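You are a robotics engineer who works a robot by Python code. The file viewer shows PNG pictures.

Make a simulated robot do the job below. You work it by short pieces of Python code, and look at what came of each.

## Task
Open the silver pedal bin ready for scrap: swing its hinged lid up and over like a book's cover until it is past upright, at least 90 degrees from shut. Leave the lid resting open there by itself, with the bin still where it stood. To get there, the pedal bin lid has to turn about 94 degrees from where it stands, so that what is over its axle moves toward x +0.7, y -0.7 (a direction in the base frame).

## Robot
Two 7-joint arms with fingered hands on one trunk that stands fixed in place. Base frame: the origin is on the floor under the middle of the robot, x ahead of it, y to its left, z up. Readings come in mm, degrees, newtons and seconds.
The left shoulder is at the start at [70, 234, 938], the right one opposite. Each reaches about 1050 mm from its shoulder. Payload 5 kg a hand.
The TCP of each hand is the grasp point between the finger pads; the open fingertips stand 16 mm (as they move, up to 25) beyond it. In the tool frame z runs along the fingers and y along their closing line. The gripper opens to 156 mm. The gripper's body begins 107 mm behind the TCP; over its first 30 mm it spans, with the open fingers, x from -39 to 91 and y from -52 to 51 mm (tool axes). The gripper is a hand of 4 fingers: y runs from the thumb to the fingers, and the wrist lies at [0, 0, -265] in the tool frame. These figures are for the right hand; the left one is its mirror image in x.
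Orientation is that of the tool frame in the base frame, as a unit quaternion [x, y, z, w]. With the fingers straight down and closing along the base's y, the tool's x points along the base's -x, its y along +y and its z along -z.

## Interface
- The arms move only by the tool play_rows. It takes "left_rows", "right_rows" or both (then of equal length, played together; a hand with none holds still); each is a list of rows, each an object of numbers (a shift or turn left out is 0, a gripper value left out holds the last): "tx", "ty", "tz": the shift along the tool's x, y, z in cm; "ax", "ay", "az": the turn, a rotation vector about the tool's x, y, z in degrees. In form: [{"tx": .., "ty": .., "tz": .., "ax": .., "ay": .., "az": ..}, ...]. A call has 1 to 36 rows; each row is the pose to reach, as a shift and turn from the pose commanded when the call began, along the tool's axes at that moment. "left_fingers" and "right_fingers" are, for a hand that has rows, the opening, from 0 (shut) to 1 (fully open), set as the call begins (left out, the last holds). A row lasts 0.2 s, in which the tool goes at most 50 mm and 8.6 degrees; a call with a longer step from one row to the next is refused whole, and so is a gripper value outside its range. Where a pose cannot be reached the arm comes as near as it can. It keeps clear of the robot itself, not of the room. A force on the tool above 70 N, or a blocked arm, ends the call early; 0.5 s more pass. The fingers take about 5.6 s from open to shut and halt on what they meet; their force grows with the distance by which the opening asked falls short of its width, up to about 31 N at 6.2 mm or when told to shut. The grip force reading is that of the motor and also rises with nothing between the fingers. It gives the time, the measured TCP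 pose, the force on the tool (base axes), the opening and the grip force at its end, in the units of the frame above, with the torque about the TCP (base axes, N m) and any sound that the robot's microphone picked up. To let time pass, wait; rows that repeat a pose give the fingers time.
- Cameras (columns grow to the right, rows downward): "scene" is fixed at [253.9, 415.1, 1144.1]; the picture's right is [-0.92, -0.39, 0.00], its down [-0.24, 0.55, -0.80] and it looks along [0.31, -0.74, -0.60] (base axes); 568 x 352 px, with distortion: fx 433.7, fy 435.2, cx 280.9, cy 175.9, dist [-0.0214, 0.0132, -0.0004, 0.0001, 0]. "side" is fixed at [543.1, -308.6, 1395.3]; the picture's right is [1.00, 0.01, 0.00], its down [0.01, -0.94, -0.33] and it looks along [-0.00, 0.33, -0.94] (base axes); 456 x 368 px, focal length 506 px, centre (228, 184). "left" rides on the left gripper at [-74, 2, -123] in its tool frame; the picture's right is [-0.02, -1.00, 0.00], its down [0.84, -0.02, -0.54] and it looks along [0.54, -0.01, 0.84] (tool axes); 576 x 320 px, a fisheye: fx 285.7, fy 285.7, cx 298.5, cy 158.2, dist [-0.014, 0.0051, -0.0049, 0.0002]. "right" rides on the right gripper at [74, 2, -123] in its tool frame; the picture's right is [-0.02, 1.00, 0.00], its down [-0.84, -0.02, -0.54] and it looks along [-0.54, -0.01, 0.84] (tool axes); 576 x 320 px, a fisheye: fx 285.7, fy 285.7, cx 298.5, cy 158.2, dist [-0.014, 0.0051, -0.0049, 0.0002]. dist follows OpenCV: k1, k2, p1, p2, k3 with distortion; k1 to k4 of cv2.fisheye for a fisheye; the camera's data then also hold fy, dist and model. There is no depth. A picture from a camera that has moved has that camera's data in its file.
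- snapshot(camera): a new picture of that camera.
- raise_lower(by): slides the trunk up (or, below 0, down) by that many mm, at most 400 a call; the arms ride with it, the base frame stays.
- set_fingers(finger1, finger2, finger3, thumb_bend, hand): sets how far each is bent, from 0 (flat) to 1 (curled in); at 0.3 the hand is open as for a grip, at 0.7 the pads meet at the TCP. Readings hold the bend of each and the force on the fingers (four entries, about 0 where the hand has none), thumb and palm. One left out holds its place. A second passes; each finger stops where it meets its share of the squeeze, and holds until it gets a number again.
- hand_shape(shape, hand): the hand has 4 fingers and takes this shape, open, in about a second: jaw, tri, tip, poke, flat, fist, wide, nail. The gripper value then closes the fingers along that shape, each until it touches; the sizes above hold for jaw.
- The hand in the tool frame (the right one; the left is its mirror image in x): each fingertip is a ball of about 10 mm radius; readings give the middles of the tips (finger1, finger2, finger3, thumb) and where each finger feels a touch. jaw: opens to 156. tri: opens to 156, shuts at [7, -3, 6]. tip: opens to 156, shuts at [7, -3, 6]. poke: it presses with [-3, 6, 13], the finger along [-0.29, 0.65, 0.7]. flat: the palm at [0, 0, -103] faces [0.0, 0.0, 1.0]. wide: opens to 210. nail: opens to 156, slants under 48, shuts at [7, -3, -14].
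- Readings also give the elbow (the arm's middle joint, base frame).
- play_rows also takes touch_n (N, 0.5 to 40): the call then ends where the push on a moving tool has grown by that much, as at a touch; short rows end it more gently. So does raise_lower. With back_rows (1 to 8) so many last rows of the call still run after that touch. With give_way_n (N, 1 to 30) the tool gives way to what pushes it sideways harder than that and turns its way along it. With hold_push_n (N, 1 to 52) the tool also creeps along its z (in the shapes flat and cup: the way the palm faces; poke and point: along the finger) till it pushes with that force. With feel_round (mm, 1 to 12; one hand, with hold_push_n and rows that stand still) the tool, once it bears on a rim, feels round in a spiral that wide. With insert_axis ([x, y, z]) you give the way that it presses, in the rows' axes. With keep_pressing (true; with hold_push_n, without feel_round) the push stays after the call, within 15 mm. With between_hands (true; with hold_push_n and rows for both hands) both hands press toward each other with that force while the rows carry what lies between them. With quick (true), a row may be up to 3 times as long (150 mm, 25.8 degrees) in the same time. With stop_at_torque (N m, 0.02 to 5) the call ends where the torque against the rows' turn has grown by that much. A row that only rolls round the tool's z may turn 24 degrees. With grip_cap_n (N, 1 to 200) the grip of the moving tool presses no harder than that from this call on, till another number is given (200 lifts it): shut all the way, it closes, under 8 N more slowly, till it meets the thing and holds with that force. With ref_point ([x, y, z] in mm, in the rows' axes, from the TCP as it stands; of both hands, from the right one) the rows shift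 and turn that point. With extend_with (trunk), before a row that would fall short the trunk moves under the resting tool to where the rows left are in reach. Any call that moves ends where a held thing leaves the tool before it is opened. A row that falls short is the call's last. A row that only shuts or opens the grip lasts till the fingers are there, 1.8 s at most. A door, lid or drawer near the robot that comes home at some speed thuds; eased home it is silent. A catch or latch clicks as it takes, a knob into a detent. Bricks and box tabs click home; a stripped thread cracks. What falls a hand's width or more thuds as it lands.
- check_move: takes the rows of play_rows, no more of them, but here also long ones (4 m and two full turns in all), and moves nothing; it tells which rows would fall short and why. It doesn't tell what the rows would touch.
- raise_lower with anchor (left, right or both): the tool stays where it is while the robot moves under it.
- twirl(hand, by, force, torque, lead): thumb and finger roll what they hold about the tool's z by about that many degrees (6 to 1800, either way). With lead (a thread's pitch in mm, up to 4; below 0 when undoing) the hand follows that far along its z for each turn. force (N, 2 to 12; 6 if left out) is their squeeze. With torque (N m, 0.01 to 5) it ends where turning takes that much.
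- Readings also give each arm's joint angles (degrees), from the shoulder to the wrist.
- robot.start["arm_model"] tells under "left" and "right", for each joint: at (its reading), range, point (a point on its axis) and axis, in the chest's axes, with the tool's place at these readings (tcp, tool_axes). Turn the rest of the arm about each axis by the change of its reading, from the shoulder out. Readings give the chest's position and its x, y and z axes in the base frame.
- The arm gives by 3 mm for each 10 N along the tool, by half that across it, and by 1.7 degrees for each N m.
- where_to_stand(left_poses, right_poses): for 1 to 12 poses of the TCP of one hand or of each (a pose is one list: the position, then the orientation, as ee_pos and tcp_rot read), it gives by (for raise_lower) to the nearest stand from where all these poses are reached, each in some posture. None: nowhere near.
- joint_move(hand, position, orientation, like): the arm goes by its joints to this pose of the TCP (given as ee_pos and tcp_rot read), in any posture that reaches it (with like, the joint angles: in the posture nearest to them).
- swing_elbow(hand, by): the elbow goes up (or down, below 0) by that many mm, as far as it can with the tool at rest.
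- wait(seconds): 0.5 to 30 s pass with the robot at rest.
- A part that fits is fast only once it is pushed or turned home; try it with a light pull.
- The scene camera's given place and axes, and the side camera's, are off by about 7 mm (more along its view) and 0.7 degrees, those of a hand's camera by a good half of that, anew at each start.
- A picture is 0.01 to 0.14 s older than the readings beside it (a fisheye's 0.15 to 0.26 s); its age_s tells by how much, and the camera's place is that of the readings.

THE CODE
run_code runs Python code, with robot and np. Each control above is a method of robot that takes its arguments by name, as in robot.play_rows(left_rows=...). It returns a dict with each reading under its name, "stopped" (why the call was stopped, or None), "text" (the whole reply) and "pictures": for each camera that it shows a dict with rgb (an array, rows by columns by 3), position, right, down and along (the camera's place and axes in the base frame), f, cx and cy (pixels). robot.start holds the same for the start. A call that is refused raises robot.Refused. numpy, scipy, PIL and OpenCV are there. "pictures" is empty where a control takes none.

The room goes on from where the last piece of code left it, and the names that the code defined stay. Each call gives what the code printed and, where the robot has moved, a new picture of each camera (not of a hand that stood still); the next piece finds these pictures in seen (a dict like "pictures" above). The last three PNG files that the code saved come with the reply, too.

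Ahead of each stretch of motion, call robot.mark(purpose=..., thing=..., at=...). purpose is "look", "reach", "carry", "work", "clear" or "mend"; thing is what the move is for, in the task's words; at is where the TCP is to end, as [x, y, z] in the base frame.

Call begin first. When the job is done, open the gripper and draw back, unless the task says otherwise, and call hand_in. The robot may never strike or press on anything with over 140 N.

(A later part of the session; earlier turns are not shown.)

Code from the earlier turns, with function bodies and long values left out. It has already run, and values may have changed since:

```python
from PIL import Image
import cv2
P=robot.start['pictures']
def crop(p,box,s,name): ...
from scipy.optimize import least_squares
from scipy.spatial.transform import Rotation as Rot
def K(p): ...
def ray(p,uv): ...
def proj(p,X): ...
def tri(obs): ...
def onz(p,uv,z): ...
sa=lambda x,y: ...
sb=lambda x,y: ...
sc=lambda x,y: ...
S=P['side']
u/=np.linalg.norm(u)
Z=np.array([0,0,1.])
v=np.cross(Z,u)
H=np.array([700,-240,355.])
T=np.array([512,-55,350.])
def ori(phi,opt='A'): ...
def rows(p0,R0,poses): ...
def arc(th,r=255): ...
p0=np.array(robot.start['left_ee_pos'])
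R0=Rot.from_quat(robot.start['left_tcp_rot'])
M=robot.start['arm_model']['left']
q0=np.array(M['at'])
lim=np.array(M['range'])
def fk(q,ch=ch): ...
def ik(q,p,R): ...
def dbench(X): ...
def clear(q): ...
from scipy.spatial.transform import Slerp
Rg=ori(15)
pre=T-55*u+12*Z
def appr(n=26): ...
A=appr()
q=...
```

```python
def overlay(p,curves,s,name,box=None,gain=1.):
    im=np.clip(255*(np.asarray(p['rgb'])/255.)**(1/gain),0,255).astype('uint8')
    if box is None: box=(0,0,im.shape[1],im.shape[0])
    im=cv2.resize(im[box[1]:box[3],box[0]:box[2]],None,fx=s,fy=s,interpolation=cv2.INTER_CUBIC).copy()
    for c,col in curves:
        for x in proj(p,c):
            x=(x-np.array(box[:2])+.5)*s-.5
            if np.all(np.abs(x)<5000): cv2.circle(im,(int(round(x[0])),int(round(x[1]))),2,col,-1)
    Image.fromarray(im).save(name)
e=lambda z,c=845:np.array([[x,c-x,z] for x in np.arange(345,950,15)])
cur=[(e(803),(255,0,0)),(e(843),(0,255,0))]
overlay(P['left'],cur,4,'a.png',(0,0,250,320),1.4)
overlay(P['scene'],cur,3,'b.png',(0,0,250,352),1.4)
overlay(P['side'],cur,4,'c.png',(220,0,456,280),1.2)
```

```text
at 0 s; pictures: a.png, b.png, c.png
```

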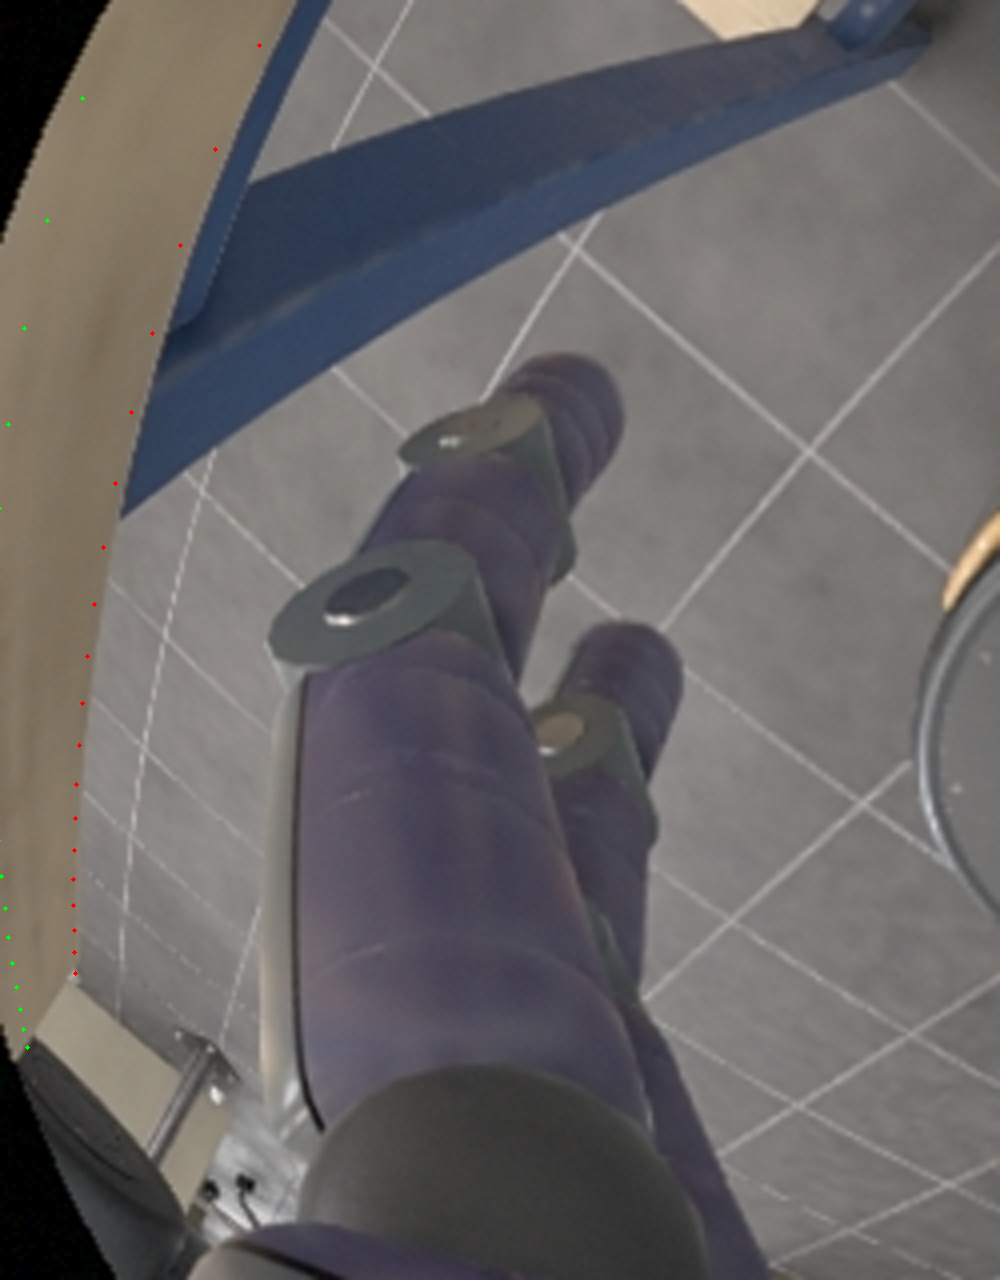

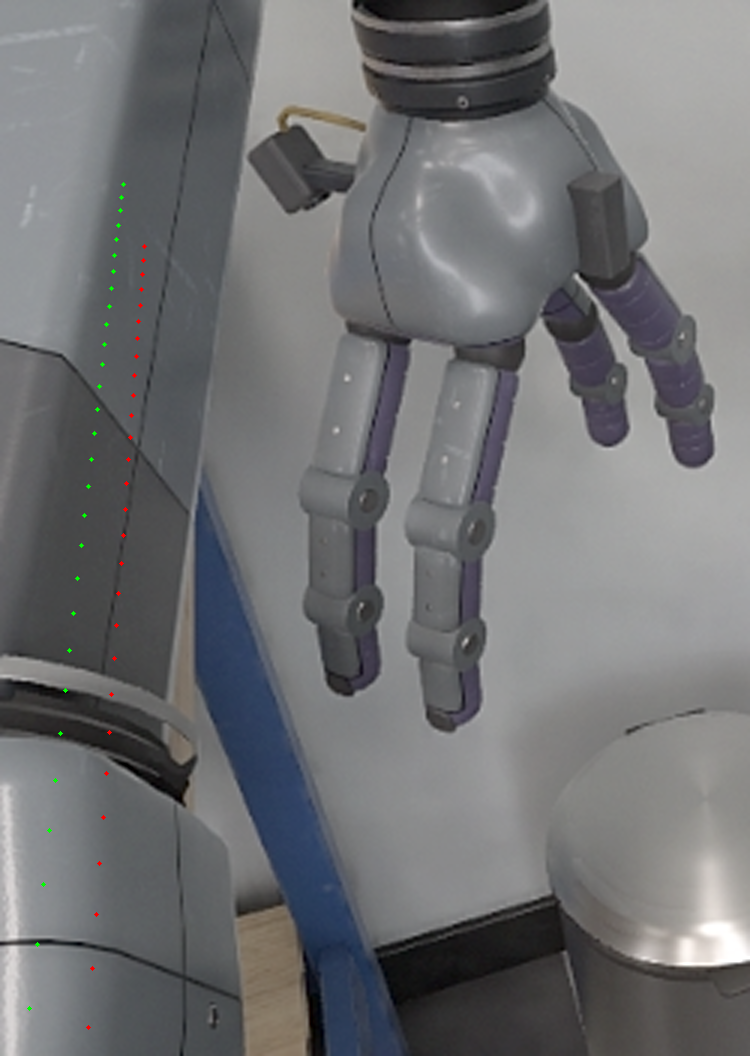

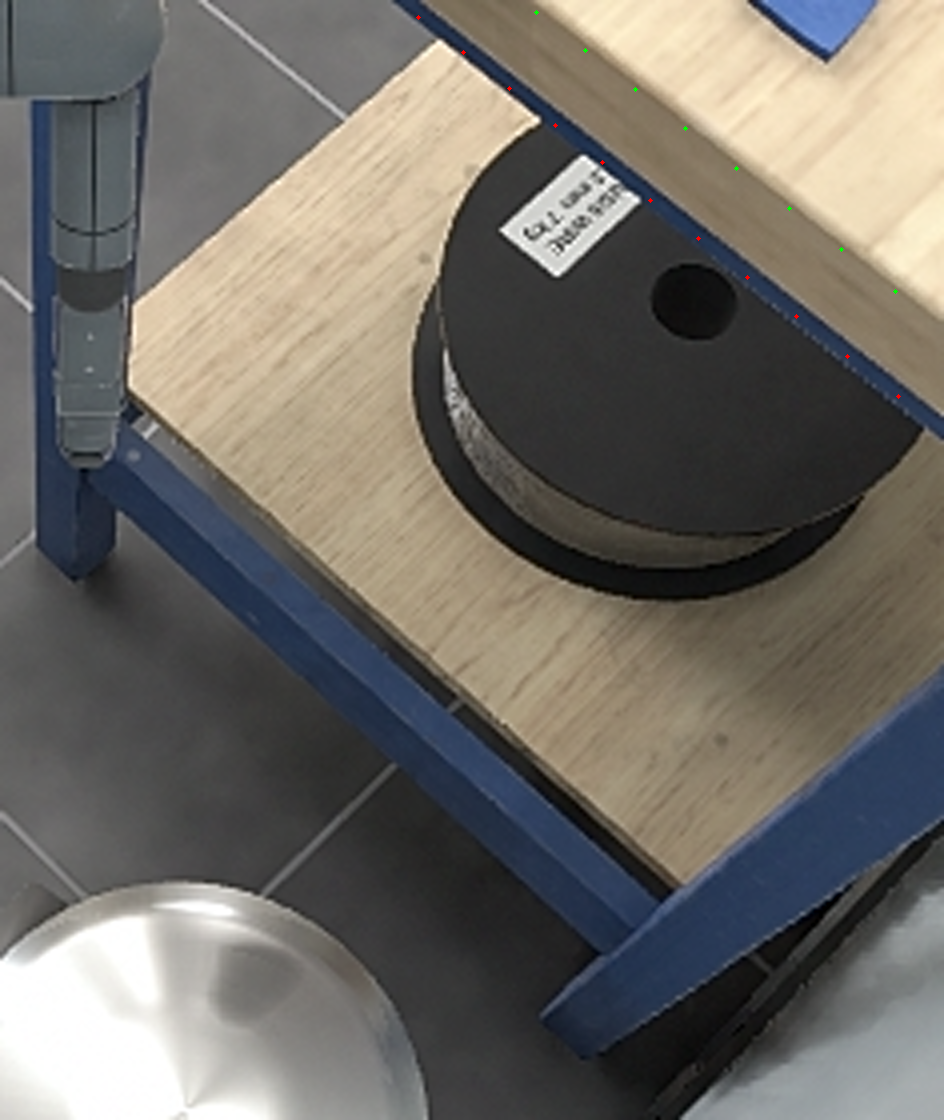

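```python
e=lambda z,c=776:np.array([[x,c-x,z] for x in np.arange(466,930,10)])
cur=[(e(869),(255,0,0)),(e(900),(0,255,0))]
overlay(P['right'],cur,6,'a.png',(440,160,576,320),1.5)
overlay(P['scene'],cur,6,'b.png',(0,130,150,310),1.4)
overlay(P['side'],cur,4,'c.png',(280,0,456,140),1.2)
for z in (850,860,870,880): print(onz(P['left'],(19,243),z),onz(P['scene'],(65,230),z)[:2].sum(),onz(P['side'],(390,50),z)[:2].sum())
```

```text
[427.3 365.9 850. ] 784.5 806.0
[444.7 337.9 860. ] 780.6 795.5
[462.1 310.  870. ] 776.6 785.0999999999999
[479.5 282.  880. ] 772.7 774.6
at 0 s; pictures: a.png, b.png, c.png
```

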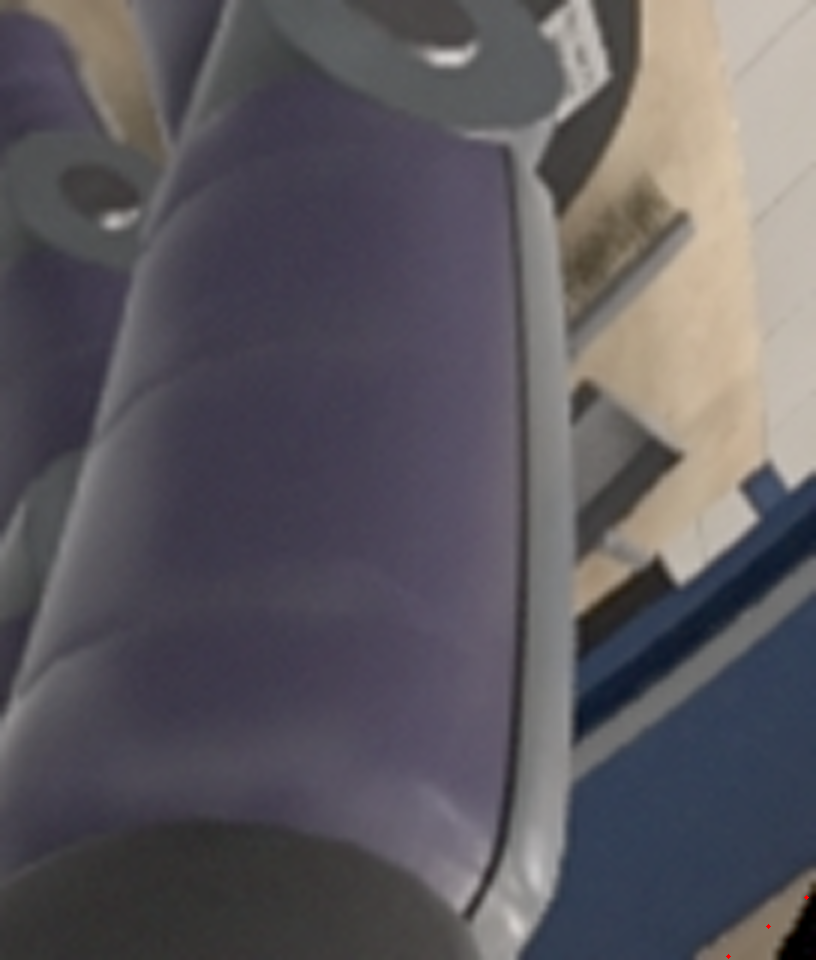

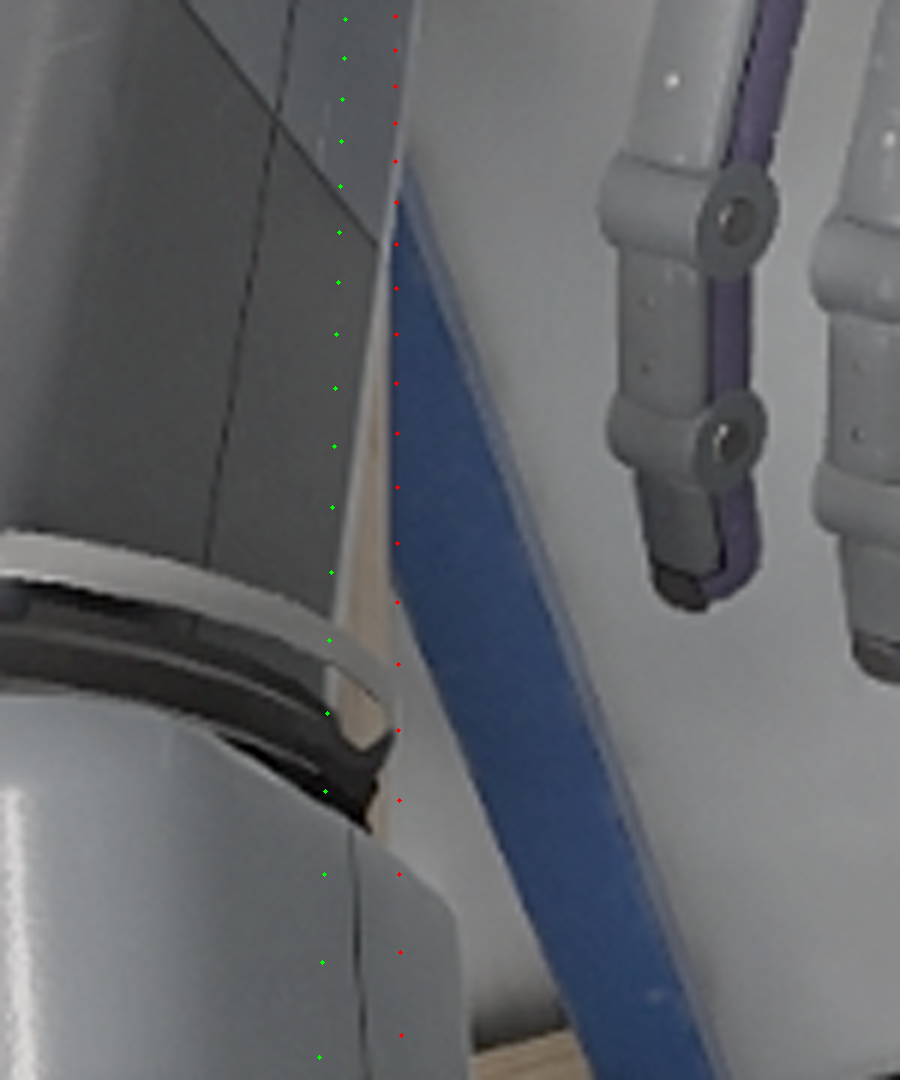

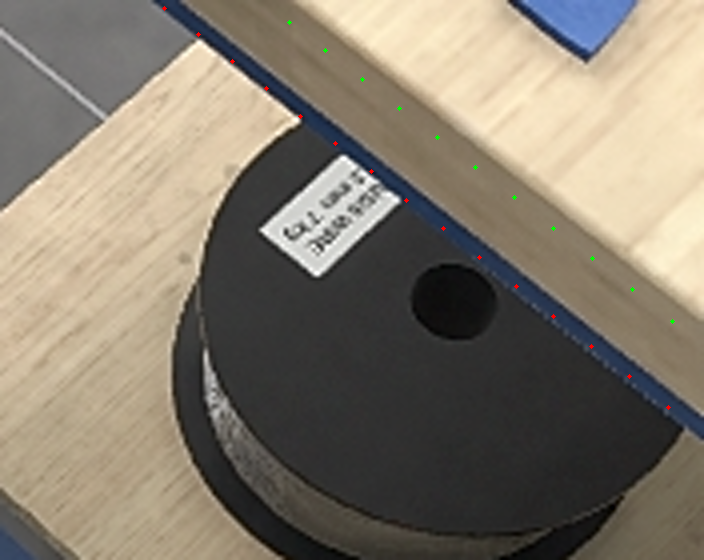

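```python
def ori2(phi,psi,opt='A'):
    return Rot.from_rotvec(v*np.radians(phi))*Rot.from_rotvec(Z*np.radians(psi))*ori(0,opt)
print(ori2(30,0).as_matrix().round(2),ori(30).as_matrix().round(2))
p0=np.array(robot.start['right_ee_pos']);R0=Rot.from_quat(robot.start['right_tcp_rot'])
M=robot.start['arm_model']['right'];q0=np.array(M['at']);lim=np.array(M['range'])
def appr(pre,Rg,n=14):
    sl=Slerp([0,1],Rot.concatenate([R0,Rg]));out=[]
    c1=p0+np.array([-70,130,-110]);c2=pre-45*u-25*v+110*Z
    for i in range(1,n+1):
        s=i/n;s=s*s*(3-2*s)
        out.append(((1-s)**3*p0+3*s*(1-s)**2*c1+3*s*s*(1-s)*c2+s**3*pre,sl(s)))
    return out
for opt in 'AB':
  for psi in (0,20,35,50):
    poses=appr(T-55*u+10*Z,ori2(15,psi,opt))+[(arc(th),ori2(15+55*th/100,psi,opt)) for th in range(0,111,10)]
    r=robot.check_move(right_rows=rows(p0,R0,poses))
    print(opt,psi,r['text'].split('\n')[0])
    q=q0.copy()
    for i,(p,R) in enumerate(poses):
        q=ik(q,p,R)
        if i in (14,19,24): print('   ',q.round(),fk(q)[2][3].round(),fk(q)[2][5].round())
print(r.keys())
```

```text
[[-0.7  -0.36  0.62]
 [-0.71  0.35 -0.61]
 [ 0.   -0.87 -0.5 ]] [[-0.7  -0.36  0.62]
 [-0.71  0.35 -0.61]
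 [ 0.   -0.87 -0.5 ]]
A 0 right hand would fall short: row 7, 8, 9, 10, 11, 12, 13, 14, 15, 16, 17, 18, 19, 20, 21, 22 (row 7: joint 1, 2 at its end (1 is at the shoulder); short by 18.0 mm and 2.0 degrees; another posture of the arm reaches the last pose; with extend_with the robot looks for a place from which the rows are in reach)
    [ -66.  147.   36.  128. -143.   71.  146.] [ 360. -409. 1038.] [ 350. -138.  710.]
    [ -66.  147.   49.  117. -122.   77.  132.] [ 361. -404. 1044.] [431. -74. 786.]
    [-66. 144.  45.  79. -85.  62.  84.] [ 351. -423. 1038.] [ 667. -208.  855.]
A 20 every row is in reach
    [ -66.  147.   31.  132. -162.   67.  147.] [ 360. -411. 1036.] [ 329. -169.  685.]
    [ -66.  147.   45.  124. -141.   70.  143.] [ 361. -405. 1042.] [ 391. -100.  747.]
    [-66. 127.  48.  92. -94.  44.  82.] [ 291. -499. 1013.] [ 607. -276.  840.]
A 35 right hand would fall short: row 13, 14, 15, 16 (row 13: joint 3, 5 at its end (1 is at the shoulder); short by 7.0 mm and 2.0 degrees; another posture of the arm reaches the last pose; with extend_with the robot looks for a place from which the rows are in reach)
    [ -66.  147.   32.  132. -164.   62.  143.] [ 360. -410. 1037.] [ 336. -165.  687.]
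    [ -66.  147.   38.  129. -161.   67.  154.] [ 360. -408. 1039.] [ 366. -135.  710.]
    [-57. 124.  30.  96. -84.  20.  74.] [ 263. -514. 1032.] [ 572. -327.  810.]
A 50 right hand would fall short: row 6, 7, 8, 9, 10, 11, 12, 13, 14, 15, 16, 17, 18, 19, 20, 21, 22, 23 (row 6: joint 2, 4 at its end (1 is at the shoulder); short by 48.0 mm and 8.0 degrees; another posture of the arm reaches the last pose; with extend_with the robot looks for a place from which the rows are in reach)
    [ -66.  147.   33.  131. -164.   56.  137.] [ 360. -410. 1037.] [ 347. -159.  691.]
    [ -63.  147.   37.  130. -164.   61.  156.] [ 355. -408. 1053.] [ 372. -143.  718.]
    [ -50.  130.   20.  100. -146.   -2.  142.] [ 270. -495. 1066.] [ 548. -375.  766.]
B 0 right hand would fall short: row 6, 7, 8, 9, 10, 11, 12, 13, 14, 15, 16, 17, 18, 19, 20, 21, 22, 23, 24, 25, 26 (row 6: joint 4 at its end (1 is at the shoulder); short by 74.0 mm and 14.0 degrees; another posture of the arm reaches the last pose; with extend_with the robot looks for a place from which the rows are in reach)
    [  21.    6.  -90.   63.  -35. -107.  129.] [ 200. -240.  610.] [336. 119. 423.]
    [  27.   24.  -66.  110.  -13. -112.  100.] [ 232. -350.  647.] [444.  12. 729.]
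    [  40.   26.  -36.   93.   24. -106.   74.] [ 297. -373.  707.] [ 667. -207.  855.]
B 20 right hand would fall short: row 6, 7, 8, 9, 10, 11, 12, 13, 14, 15, 16, 17, 18, 19, 20, 21, 22, 23, 24, 25, 26 (row 6: joint 4 at its end (1 is at the shoulder); short by 48.0 mm and 9.0 degrees; another posture of the arm reaches the last pose; with extend_with the robot looks for a place from which the rows are in reach)
    [  30.   19. -107.   78.  -35. -100.  136.] [ 234. -319.  638.] [284.  43. 419.]
    [ 40.  46. -85. 124.  -6. -92. 117.] [ 245. -464.  736.] [389. -61. 718.]
    [ 51.  57. -61. 109.  50. -72.  90.] [ 247. -514.  817.] [ 607. -276.  840.]
B 35 right hand would fall short: row 6, 7, 8, 9, 10, 11, 12, 13, 14, 15, 16, 17, 18, 19, 20, 21, 22, 23, 24, 25, 26 (row 6: joint 4 at its end (1 is at the shoulder); short by 16.0 mm and 3.0 degrees; another posture of the arm reaches the last pose; with extend_with the robot looks for a place from which the rows are in reach)
    [  36.   26. -116.   83.  -43.  -91.  142.] [ 251. -364.  665.] [263. -22. 411.]
    [  52.   58. -101.  128.  -15.  -72.  129.] [ 234. -515.  802.] [ 363. -121.  697.]
    [ 69.  70. -88. 114.  53. -42.  96.] [ 211. -553.  887.] [ 572. -327.  810.]
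B 50 right hand would fall short: row 7, 8, 9, 10, 11, 12, 13, 14, 15, 16, 17, 18, 19, 20, 21, 22, 23, 24, 25, 26 (row 7: joint 4, 7 at its end (1 is at the shoulder); short by 28.0 mm and 5.0 degrees; another posture of the arm reaches the last pose; with extend_with the robot looks for a place from which the rows are in reach)
    [  44.   31. -128.   85.  -51.  -84.  152.] [ 277. -390.  699.] [259. -90. 399.]
    [  67.   65. -121.  125.  -33.  -54.  148.] [ 224. -540.  856.] [ 352. -181.  665.]
    [ 102.   72. -134.  111.   30.  -10.  122.] [ 201. -561.  944.] [ 548. -375.  766.]
dict_keys(['stopped', 'text', 'right hand would fall short', 'right fingertips at the last pose, as now bent (base frame)', 'pictures'])
at 0 s; pictures: scene, side
```

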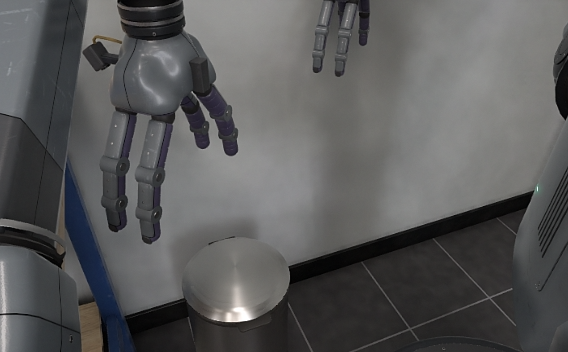

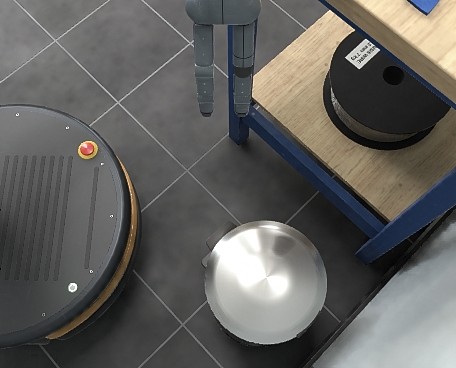

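```python
hp=np.array([[x,y,z] for x in(-42,42) for y in(-97,97) for z in(-40,16)]+[[x,y,-130] for x in(-42,91) for y in(-52,52)]+[[x,y,-265] for x in(-60,60) for y in(-60,60)])
def wallc(p,R): X=p+R.apply(hp);return round(((1066-(X[:,0]-X[:,1]))/2**.5).min())
for opt,j7 in (('A',-38),('B',142)):
  for psi in (25,35):
    pre=T-55*u+10*Z;Rg=ori2(15,psi,opt)
    qg=ik(np.array([25,30,-95,85,-43,-80,j7*1.]),pre,Rg)
    print(opt,psi,qg.round(),fk(qg)[2][3].round())
    for s in np.linspace(0,1,8):
        p,R,pts,_=fk(q0+(qg-q0)*s);print('    ',p.round(),R.as_matrix()[:,2].round(2),pts[5].round(),wallc(p,R))
    poses=[fk(q0+(qg-q0)*s)[:2] for s in np.linspace(0,1,21)[1:]]+[(arc(th),ori2(15+55*th/100,psi,opt)) for th in range(0,111,10)]
    print(robot.check_move(right_rows=rows(p0,R0,poses))['text'].split('\n')[0])
# same wrist branch as now (j6>0)
for opt in 'AB':
  for psi in (25,35):
    Rg=ori2(15,psi,opt)
    for seed in ([25,30,-95,85,137,80,-38],[25,30,-95,85,137,80,142],[10,30,-60,85,-160,80,142],[10,30,-60,85,-160,80,-38]):
        qg=ik(np.array(seed,float),pre,Rg);print(opt,psi,qg.round(),fk(qg)[2][3].round(),np.linalg.norm(fk(qg)[0]-pre).round())
```

```text
A 25 [  20.   18. -100.   78.  -49.  -97.  -49.] [ 186. -310.  614.]
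     [ 476. -423.  820.] [ 0. -0. -1.] [ 476. -423. 1085.] 20
     [ 575. -376.  717.] [ 0.27  0.35 -0.9 ] [ 504. -469.  955.] -25
     [ 653. -328.  626.] [ 0.52  0.5  -0.69] [ 515. -461.  809.] -46
     [ 698. -281.  532.] [ 0.73  0.45 -0.51] [ 505. -400.  668.] -44
     [ 697. -224.  439.] [ 0.86  0.28 -0.43] [ 469. -298.  552.] 6
     [ 651. -155.  367.] [ 0.92  0.06 -0.4 ] [ 409. -172.  472.] 91
     [572. -82. 338.] [ 0.93 -0.14 -0.35] [327. -45. 431.] 211
     [473. -16. 360.] [ 0.92 -0.31 -0.23] [229.  67. 422.] 351
right hand would fall short: row 16, 17, 18, 19, 20, 21, 22, 23, 24, 25, 26, 27, 28, 29, 30, 31, 32 (row 16: the arm would meet the robot's body; short by 31.0 mm and 6.0 degrees; another posture of the arm reaches the last pose; with extend_with the robot looks for a place from which the rows are in reach)
A 35 [  22.   24. -103.   82.  -54.  -91.  -46.] [ 191. -346.  627.]
     [ 476. -423.  820.] [ 0. -0. -1.] [ 476. -423. 1085.] 20
     [ 567. -380.  714.] [ 0.25  0.33 -0.91] [ 502. -467.  956.] -23
     [ 639. -331.  619.] [ 0.48  0.48 -0.73] [ 510. -459.  812.] -37
     [ 678. -278.  527.] [ 0.68  0.47 -0.56] [ 497. -402.  675.] -27
     [ 677. -216.  440.] [ 0.82  0.34 -0.46] [ 460. -307.  560.] 24
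     [ 636. -147.  374.] [ 0.9   0.17 -0.4 ] [ 398. -191.  479.] 102
     [564. -76. 345.] [ 0.94 -0.   -0.33] [315. -76. 433.] 214
     [473. -16. 360.] [ 0.97 -0.15 -0.21] [217.  22. 416.] 347
right hand would fall short: row 17 (row 17: the arm would meet the robot's body; short by 13.0 mm and 3.0 degrees; another posture of the arm reaches the last pose; with extend_with the robot looks for a place from which the rows are in reach)
B 25 [  20.   18. -100.   78.  -49.  -97.  131.] [ 186. -310.  614.]
     [ 476. -423.  820.] [ 0. -0. -1.] [ 476. -423. 1085.] 20
     [ 575. -376.  717.] [ 0.27  0.35 -0.9 ] [ 504. -469.  955.] -17
     [ 653. -328.  626.] [ 0.52  0.5  -0.69] [ 515. -461.  809.] -10
     [ 698. -281.  532.] [ 0.73  0.45 -0.51] [ 505. -400.  668.] 15
     [ 697. -224.  439.] [ 0.86  0.28 -0.43] [ 469. -298.  552.] 36
     [ 651. -155.  367.] [ 0.92  0.06 -0.4 ] [ 409. -172.  472.] 110
     [572. -82. 338.] [ 0.93 -0.14 -0.35] [327. -45. 431.] 222
     [473. -16. 360.] [ 0.92 -0.31 -0.23] [229.  67. 422.] 351
every row is in reach
B 35 [  22.   24. -103.   82.  -54.  -91.  134.] [ 191. -346.  627.]
     [ 476. -423.  820.] [ 0. -0. -1.] [ 476. -423. 1085.] 20
     [ 567. -380.  714.] [ 0.25  0.33 -0.91] [ 502. -467.  956.] -14
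     [ 639. -331.  619.] [ 0.48  0.48 -0.73] [ 510. -459.  812.] -6
     [ 678. -278.  527.] [ 0.68  0.47 -0.56] [ 497. -402.  675.] 32
     [ 677. -216.  440.] [ 0.82  0.34 -0.46] [ 460. -307.  560.] 59
     [ 636. -147.  374.] [ 0.9   0.17 -0.4 ] [ 398. -191.  479.] 128
     [564. -76. 345.] [ 0.94 -0.   -0.33] [315. -76. 433.] 230
     [473. -16. 360.] [ 0.97 -0.15 -0.21] [217.  23. 416.] 347
right hand would fall short: row 23 (row 23: the arm would meet the robot's body; short by 43.0 mm and 5.0 degrees; another posture of the arm reaches the last pose; with extend_with the robot looks for a place from which the rows are in reach)
A 25 [  8.  19. -75.  95. 116.  90. 108.] [ 125. -315.  600.] 0.0
A 25 [ 27.  18. -96.  93. 135. 102. 117.] [ 225. -312.  631.] 0.0
A 25 [  64.  -11. -142.   83. -164.  110.  156.] [ 366. -148.  766.] 0.0
A 25 [ -35.  -21.  -14.   80. -145.  -43.  -42.] [ -88. -102.  652.] 0.0
A 35 [  9.  25. -79.  99. 115.  82. 111.] [ 131. -355.  613.] 0.0
A 35 [  28.   24. -100.   98.  130.   95.  119.] [ 225. -347.  642.] 0.0
A 35 [  68.  -13. -147.   88. -164.  107.  160.] [ 376. -139.  788.] 8.0
A 35 [ -35.  -12.  -16.   84. -146.  -36.  -35.] [-100. -154.  640.] 0.0
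B 25 [ 27.  18. -96.  93. 135. 102. -63.] [ 225. -312.  631.] 0.0
B 25 [-42. -23.  -2.  96. 164. -24. 172.] [-121.  -95.  677.] 16.0
B 25 [ -35.  -21.  -14.   80. -145.  -43.  138.] [ -88. -102.  652.] 0.0
B 25 [  64.  -11. -142.   83. -164.  110.  -24.] [ 366. -148.  766.] 0.0
B 35 [  28.   24. -100.   98.  130.   95.  -61.] [ 225. -347.  642.] 0.0
B 35 [-42. -23.  -3.  96. 164. -24. 172.] [-120.  -94.  676.] 3.0
B 35 [ -35.  -12.  -16.   84. -146.  -36.  145.] [-100. -154.  640.] 0.0
B 35 [  68.  -13. -147.   88. -164.  107.  -20.] [ 376. -139.  788.] 8.0
at 0 s; pictures: scene, side
```

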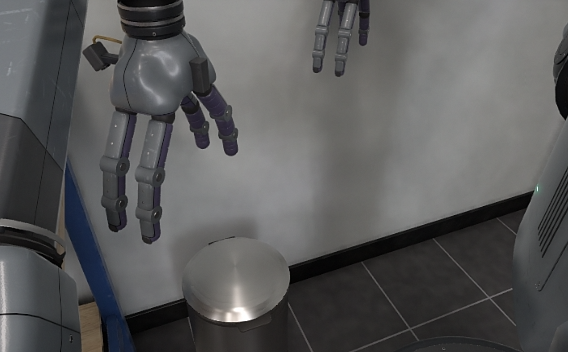

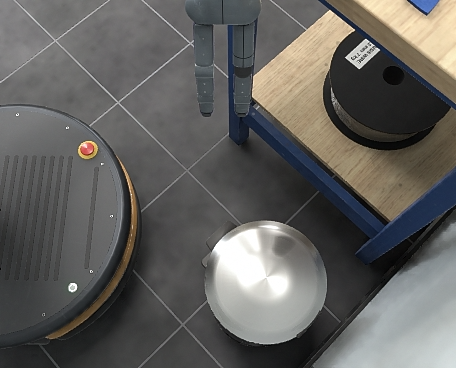

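```python
def ori3(phi,psi,beta,opt='B'):
    return Rot.from_rotvec(v*np.radians(phi))*Rot.from_rotvec(-u*np.radians(beta))*Rot.from_rotvec(Z*np.radians(psi))*ori(0,opt)
C=np.array([612,-155,0.])
def hpts(w): return np.array([[x,y,z] for x in(-35,35) for y in(-w,w) for z in(-30,16)]+[[x,y,-120] for x in(-42,91) for y in(-52,52)]+[[x,y,-265] for x in(-50,50) for y in(-50,50)])
def clr(p,R,w):
    X=p+R.apply(hpts(w))
    wl=((1066-(X[:,0]-X[:,1]))/2**.5).min()
    b=np.hypot(np.maximum(np.hypot(X[:,0]-C[0],X[:,1]-C[1])-125,0),np.maximum(X[:,2]-385,0)).min()
    return wl,b
def plan(pre,Rg,seed,n=16):
    qg=ik(np.array(seed,float),pre,Rg)
    ss=np.linspace(0,1,n+1)
    def Q(x,s): return (1-s)**3*q0+3*s*(1-s)**2*x[:7]+3*s*s*(1-s)*x[7:]+s**3*qg
    def f(x):
        r=[];prev=None
        for s in ss:
            q=Q(x,s);p,R,pts,_=fk(q);wl,b=clr(p,R,97-55*s)
            r+=[4*max(0,min(20+400*s,80)-wl),4*max(0,min(55+300*(1-s),90)-b)]+list(5*np.maximum(0,np.maximum(lim[:,0]+10-q,q-lim[:,1]+10)))
            if prev is not None: r+=list(p-prev[0])+list(3*(q-prev[2]))+list(3*(prev[1].inv()*R).as_rotvec(degrees=True))
            prev=(p,R,q)
        return np.array(r)
    x=least_squares(f,np.r_[q0+(qg-q0)/3,q0+(qg-q0)*2/3],max_nfev=25).x
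    return lambda s:Q(x,s)
LEAD={'B':np.array([-22,0,6.]),'A':np.array([22,0,6.])}
res={}
for opt,psi,seed in (('B',42,[38,32,-118,88,-45,-88,142]),):
    Rg=ori3(12,psi,15,opt);pre=T-35*u-25*v+10*Z-Rg.apply(LEAD[opt])
    Qf=plan(pre,Rg,seed);res[opt]=Qf
    for s in np.linspace(0,1,11):
        p,R,pts,_=fk(Qf(s));print(p.round(),Qf(s).round(),pts[3].round(),pts[5].round(),np.round(clr(p,R,97-55*s)))
    poses=[fk(Qf(s))[:2] for s in np.linspace(0,1,23)[1:]]
    for th in range(0,111,10):
        R=ori3(12+53*th/100,psi,15*(1-th/100),opt);poses.append((arc(th)-R.apply(LEAD[opt]),R))
    print(robot.check_move(right_rows=rows(p0,R0,poses))['text'].split('\n')[0])
    q=Qf(1)
    for p,R in poses[22:]:
        q=ik(q,p,R);print(p.round(),q.round(),fk(q)[2][3].round(),fk(q)[2][5].round(),np.round(clr(p,R,35)))
```

```text
[ 476. -423.  820.] [ 13. 108.  -4. 107. -71.  93. 105.] [  79. -568. 1049.] [ 476. -423. 1085.] [ 25. 426.]
[ 480. -363.  770.] [ 16. 111. -16. 114. -61.  76. 109.] [  68. -564. 1063.] [ 463. -412. 1030.] [ 65. 389.]
[ 482. -312.  708.] [ 19. 111. -30. 120. -57.  58. 111.] [  62. -566. 1055.] [ 441. -405.  952.] [ 87. 310.]
[ 482. -259.  648.] [ 21. 108. -44. 125. -56.  38. 112.] [  62. -574. 1029.] [ 408. -388.  867.] [126. 225.]
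[ 477. -201.  602.] [ 23. 102. -58. 129. -58.  18. 112.] [  69. -583.  987.] [ 366. -353.  788.] [184. 160.]
[ 468. -143.  571.] [ 24.  93. -72. 131. -60.  -2. 112.] [  84. -586.  933.] [ 320. -303.  721.] [257. 123.]
[454. -93. 547.] [ 26.  83. -85. 131. -62. -22. 112.] [ 107. -578.  871.] [ 274. -244.  668.] [330. 101.]
[437. -55. 517.] [ 28.  71. -97. 128. -63. -41. 113.] [ 137. -554.  807.] [ 231. -184.  622.] [361.  89.]
[420. -28. 472.] [  31.   57. -107.  121.  -60.  -59.  116.] [ 174. -512.  748.] [ 197. -125.  575.] [388.  89.]
[420. -16. 413.] [  34.   43. -115.  109.  -54.  -76.  120.] [ 214. -452.  701.] [183. -71. 516.] [397.  90.]
[464. -26. 361.] [  38.   29. -121.   93.  -42.  -90.  126.] [ 255. -377.  674.] [214. -19. 447.] [363.  30.]
every row is in reach
[513. -39. 356.] [  41.   29. -119.   90.  -40.  -84.  127.] [ 267. -381.  686.] [263. -32. 442.] [321.   0.]
[516. -42. 402.] [  44.   35. -118.  101.  -38.  -83.  126.] [ 270. -413.  709.] [270. -41. 500.] [315.   0.]
[525. -50. 447.] [  47.   41. -115.  111.  -35.  -80.  125.] [ 268. -443.  734.] [284. -56. 557.] [300.  20.]
[538. -64. 489.] [  50.   48. -113.  119.  -31.  -77.  125.] [ 261. -473.  762.] [303. -76. 610.] [279.  60.]
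[557. -82. 528.] [  53.   54. -110.  125.  -25.  -71.  125.] [ 249. -500.  791.] [ 328. -102.  659.] [252.  97.]
[ 580. -105.  561.] [  57.   60. -106.  129.  -17.  -65.  124.] [ 233. -523.  821.] [ 358. -132.  702.] [219. 128.]
[ 607. -131.  588.] [  60.   66. -103.  131.   -9.  -58.  123.] [ 217. -541.  847.] [ 392. -166.  738.] [181. 155.]
[ 637. -161.  608.] [  64.   70. -100.  130.    2.  -50.  121.] [ 202. -553.  868.] [ 429. -203.  766.] [139. 175.]
[ 669. -192.  621.] [ 68.  73. -98. 127.  13. -43. 117.] [ 194. -560.  883.] [ 469. -243.  787.] [ 95. 188.]
[ 702. -224.  626.] [ 71.  74. -97. 122.  26. -38. 112.] [ 193. -561.  892.] [ 509. -283.  799.] [ 51. 193.]
[ 734. -257.  624.] [ 74.  73. -96. 116.  40. -33. 104.] [ 200. -559.  897.] [ 551. -324.  802.] [  6. 192.]
[ 766. -288.  613.] [ 76.  70. -97. 108.  56. -30.  94.] [ 215. -553.  900.] [ 592. -364.  796.] [-36. 191.]
at 0 s; pictures: scene, side
```

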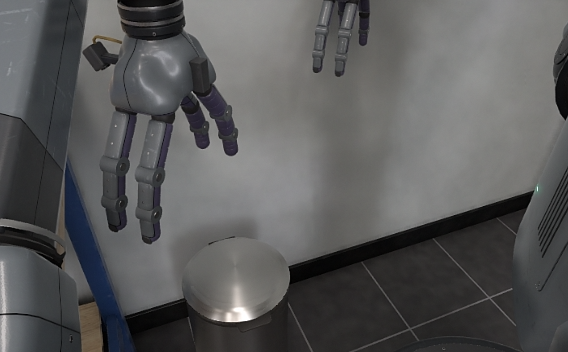

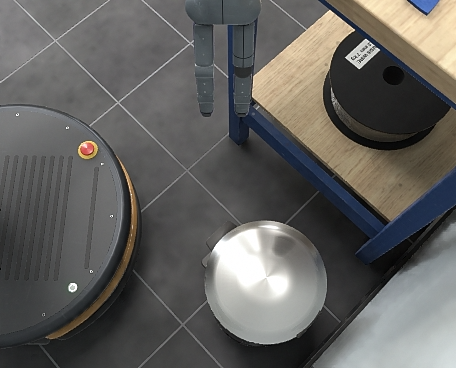

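```python
n=30
ease=lambda s:s*s*(3-2*s)
poses=[fk(Qf(ease(i/n)))[:2] for i in range(1,n+1)]
off=p0-fk(q0)[0]
poses=[(p+off*max(0,1-i/6),R) for i,(p,R) in enumerate(poses)]
def steps(p0,R0,poses):
    a=[(p0,R0)]+poses
    return max(np.linalg.norm(a[i+1][0]-a[i][0]) for i in range(len(poses))),max(np.degrees((a[i][1].inv()*a[i+1][1]).magnitude()) for i in range(len(poses)))
print(steps(p0,R0,poses))
rw=rows(p0,R0,poses)
c=robot.check_move(right_rows=rw)['text'];print(c)
if c.startswith('every'):
    robot.mark(purpose='reach',thing='pedal bin lid',at=[float(x) for x in poses[-1][0]])
    r=robot.play_rows(right_rows=rw,right_fingers=0.13);print(r['text'])
    pc,Rc=poses[-1]
```

```text
(np.float64(35.8884246557656), np.float64(6.731823482050133))
every row is in reach
right fingertips at the last pose, as now bent (base frame): [[498.0, 2.0, 441.0], [497.0, -42.0, 443.0], [441.0, -49.0, 279.0], [441.0, -5.0, 277.0]]
time_s: 6.3
left_ee_pos: [527.6, 81.0, 828.4]
left_tcp_rot: [0.0, 1.0, 0.0, 0.0]
left_ft_force: [0.1, 0.5, 0.8]
left_wrist_torque: [-0.02, 0.04, -0.02]
left_width: 155.8
left_finger_force: 0.1
left_shape: jaw
left_bend: [0.3, 0.3, 0.3, 0.3]
left_finger forces: [0.0, 0.0, 0.1, 0.0, 0.1, 0.0]
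left_fingertips: [[-22.4, 88.4, 6.2], [23.0, 87.4, 5.7], [22.2, -87.4, 5.7], [-22.6, -87.4, 6.2]]
left_joint angles: [82.2, 38.1, -60.7, 99.6, -92.3, 115.1, -30.6]
left_elbow: [361.6, 428.6, 912.3]
right_ee_pos: [463.4, -24.8, 361.4]
right_tcp_rot: [0.567, 0.582, 0.396, 0.428]
right_ft_force: [-1.2, 0.6, -0.2]
right_wrist_torque: [0.02, 0.02, 0.02]
right_width: 21.9
right_finger_force: 0.1
right_shape: jaw
right_bend: [0.65, 0.65, 0.65, 0.64]
right_finger forces: [0.1, 0.0, 0.0, 0.0, 0.0, 0.0]
right_fingertips: [[21.7, 20.0, 5.7], [-22.5, 20.2, 5.7], [-22.4, -19.6, 5.6], [22.6, -19.7, 5.7]]
right_joint angles: [-3.9, 28.7, -69.5, 90.0, -74.9, -64.3, 110.1]
right_elbow: [58.6, -374.1, 614.3]
right joints allow a turn about the tool's z of: [60.0, -290.0]
trunk travel left (down, up): [-324.0, 616.0]
chest position: [0.8, 0.2, 938.5]
chest axes: [[1.0, 0.0, -0.0002], [0.0, 1.0, 0.0], [0.0002, 0.0, 1.0]]
at 6 s; pictures: scene, right, side
```

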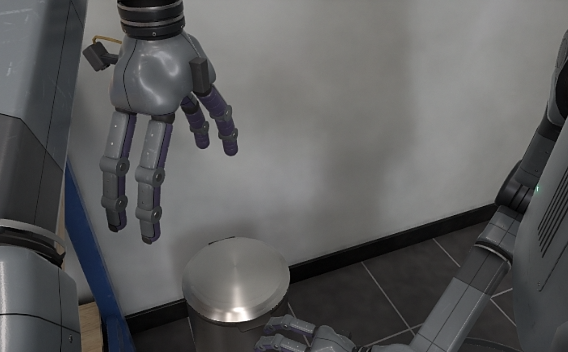

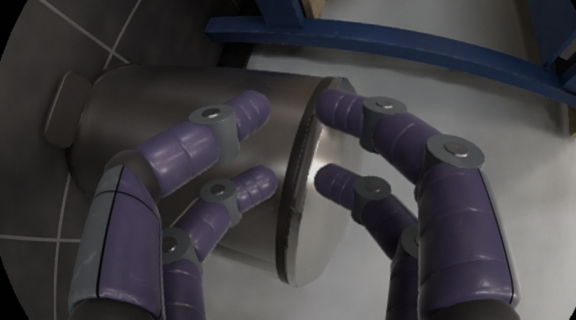

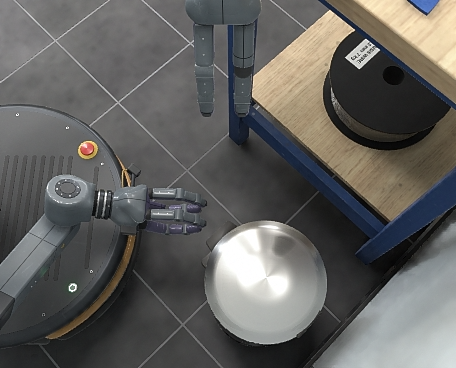

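```python
P1=dict(seen);r1=r
def tips(r): return np.array(r['right_ee_pos'])+Rot.from_quat(r['right_tcp_rot']).apply(r['right_fingertips'])
print(tips(r))
circ=lambda c,R,z:np.array([[c[0]+R*np.cos(a),c[1]+R*np.sin(a),z] for a in np.radians(np.arange(0,360,6))])
tab=np.array([T+s*v for s in np.linspace(-33,33,7)])
cur=[(tab,(255,0,0)),(circ(C,123,361),(0,255,0)),(tips(r),(255,255,0))]
overlay(P1['right'],cur,5,'a.png',(220,60,400,300),1.6)
overlay(P1['side'],cur,6,'b.png',(160,180,340,360),1.3)
overlay(P1['scene'],cur,7,'c.png',(170,225,330,352),1.5)
```

```text
[[475.41522606  -2.39431921 377.43121365]
 [475.07582215 -46.53040642 379.79142773]
 [462.208473   -48.16312086 342.16397007]
 [462.68198154  -3.22611354 339.82705694]]
at 6 s; pictures: a.png, b.png, c.png
```

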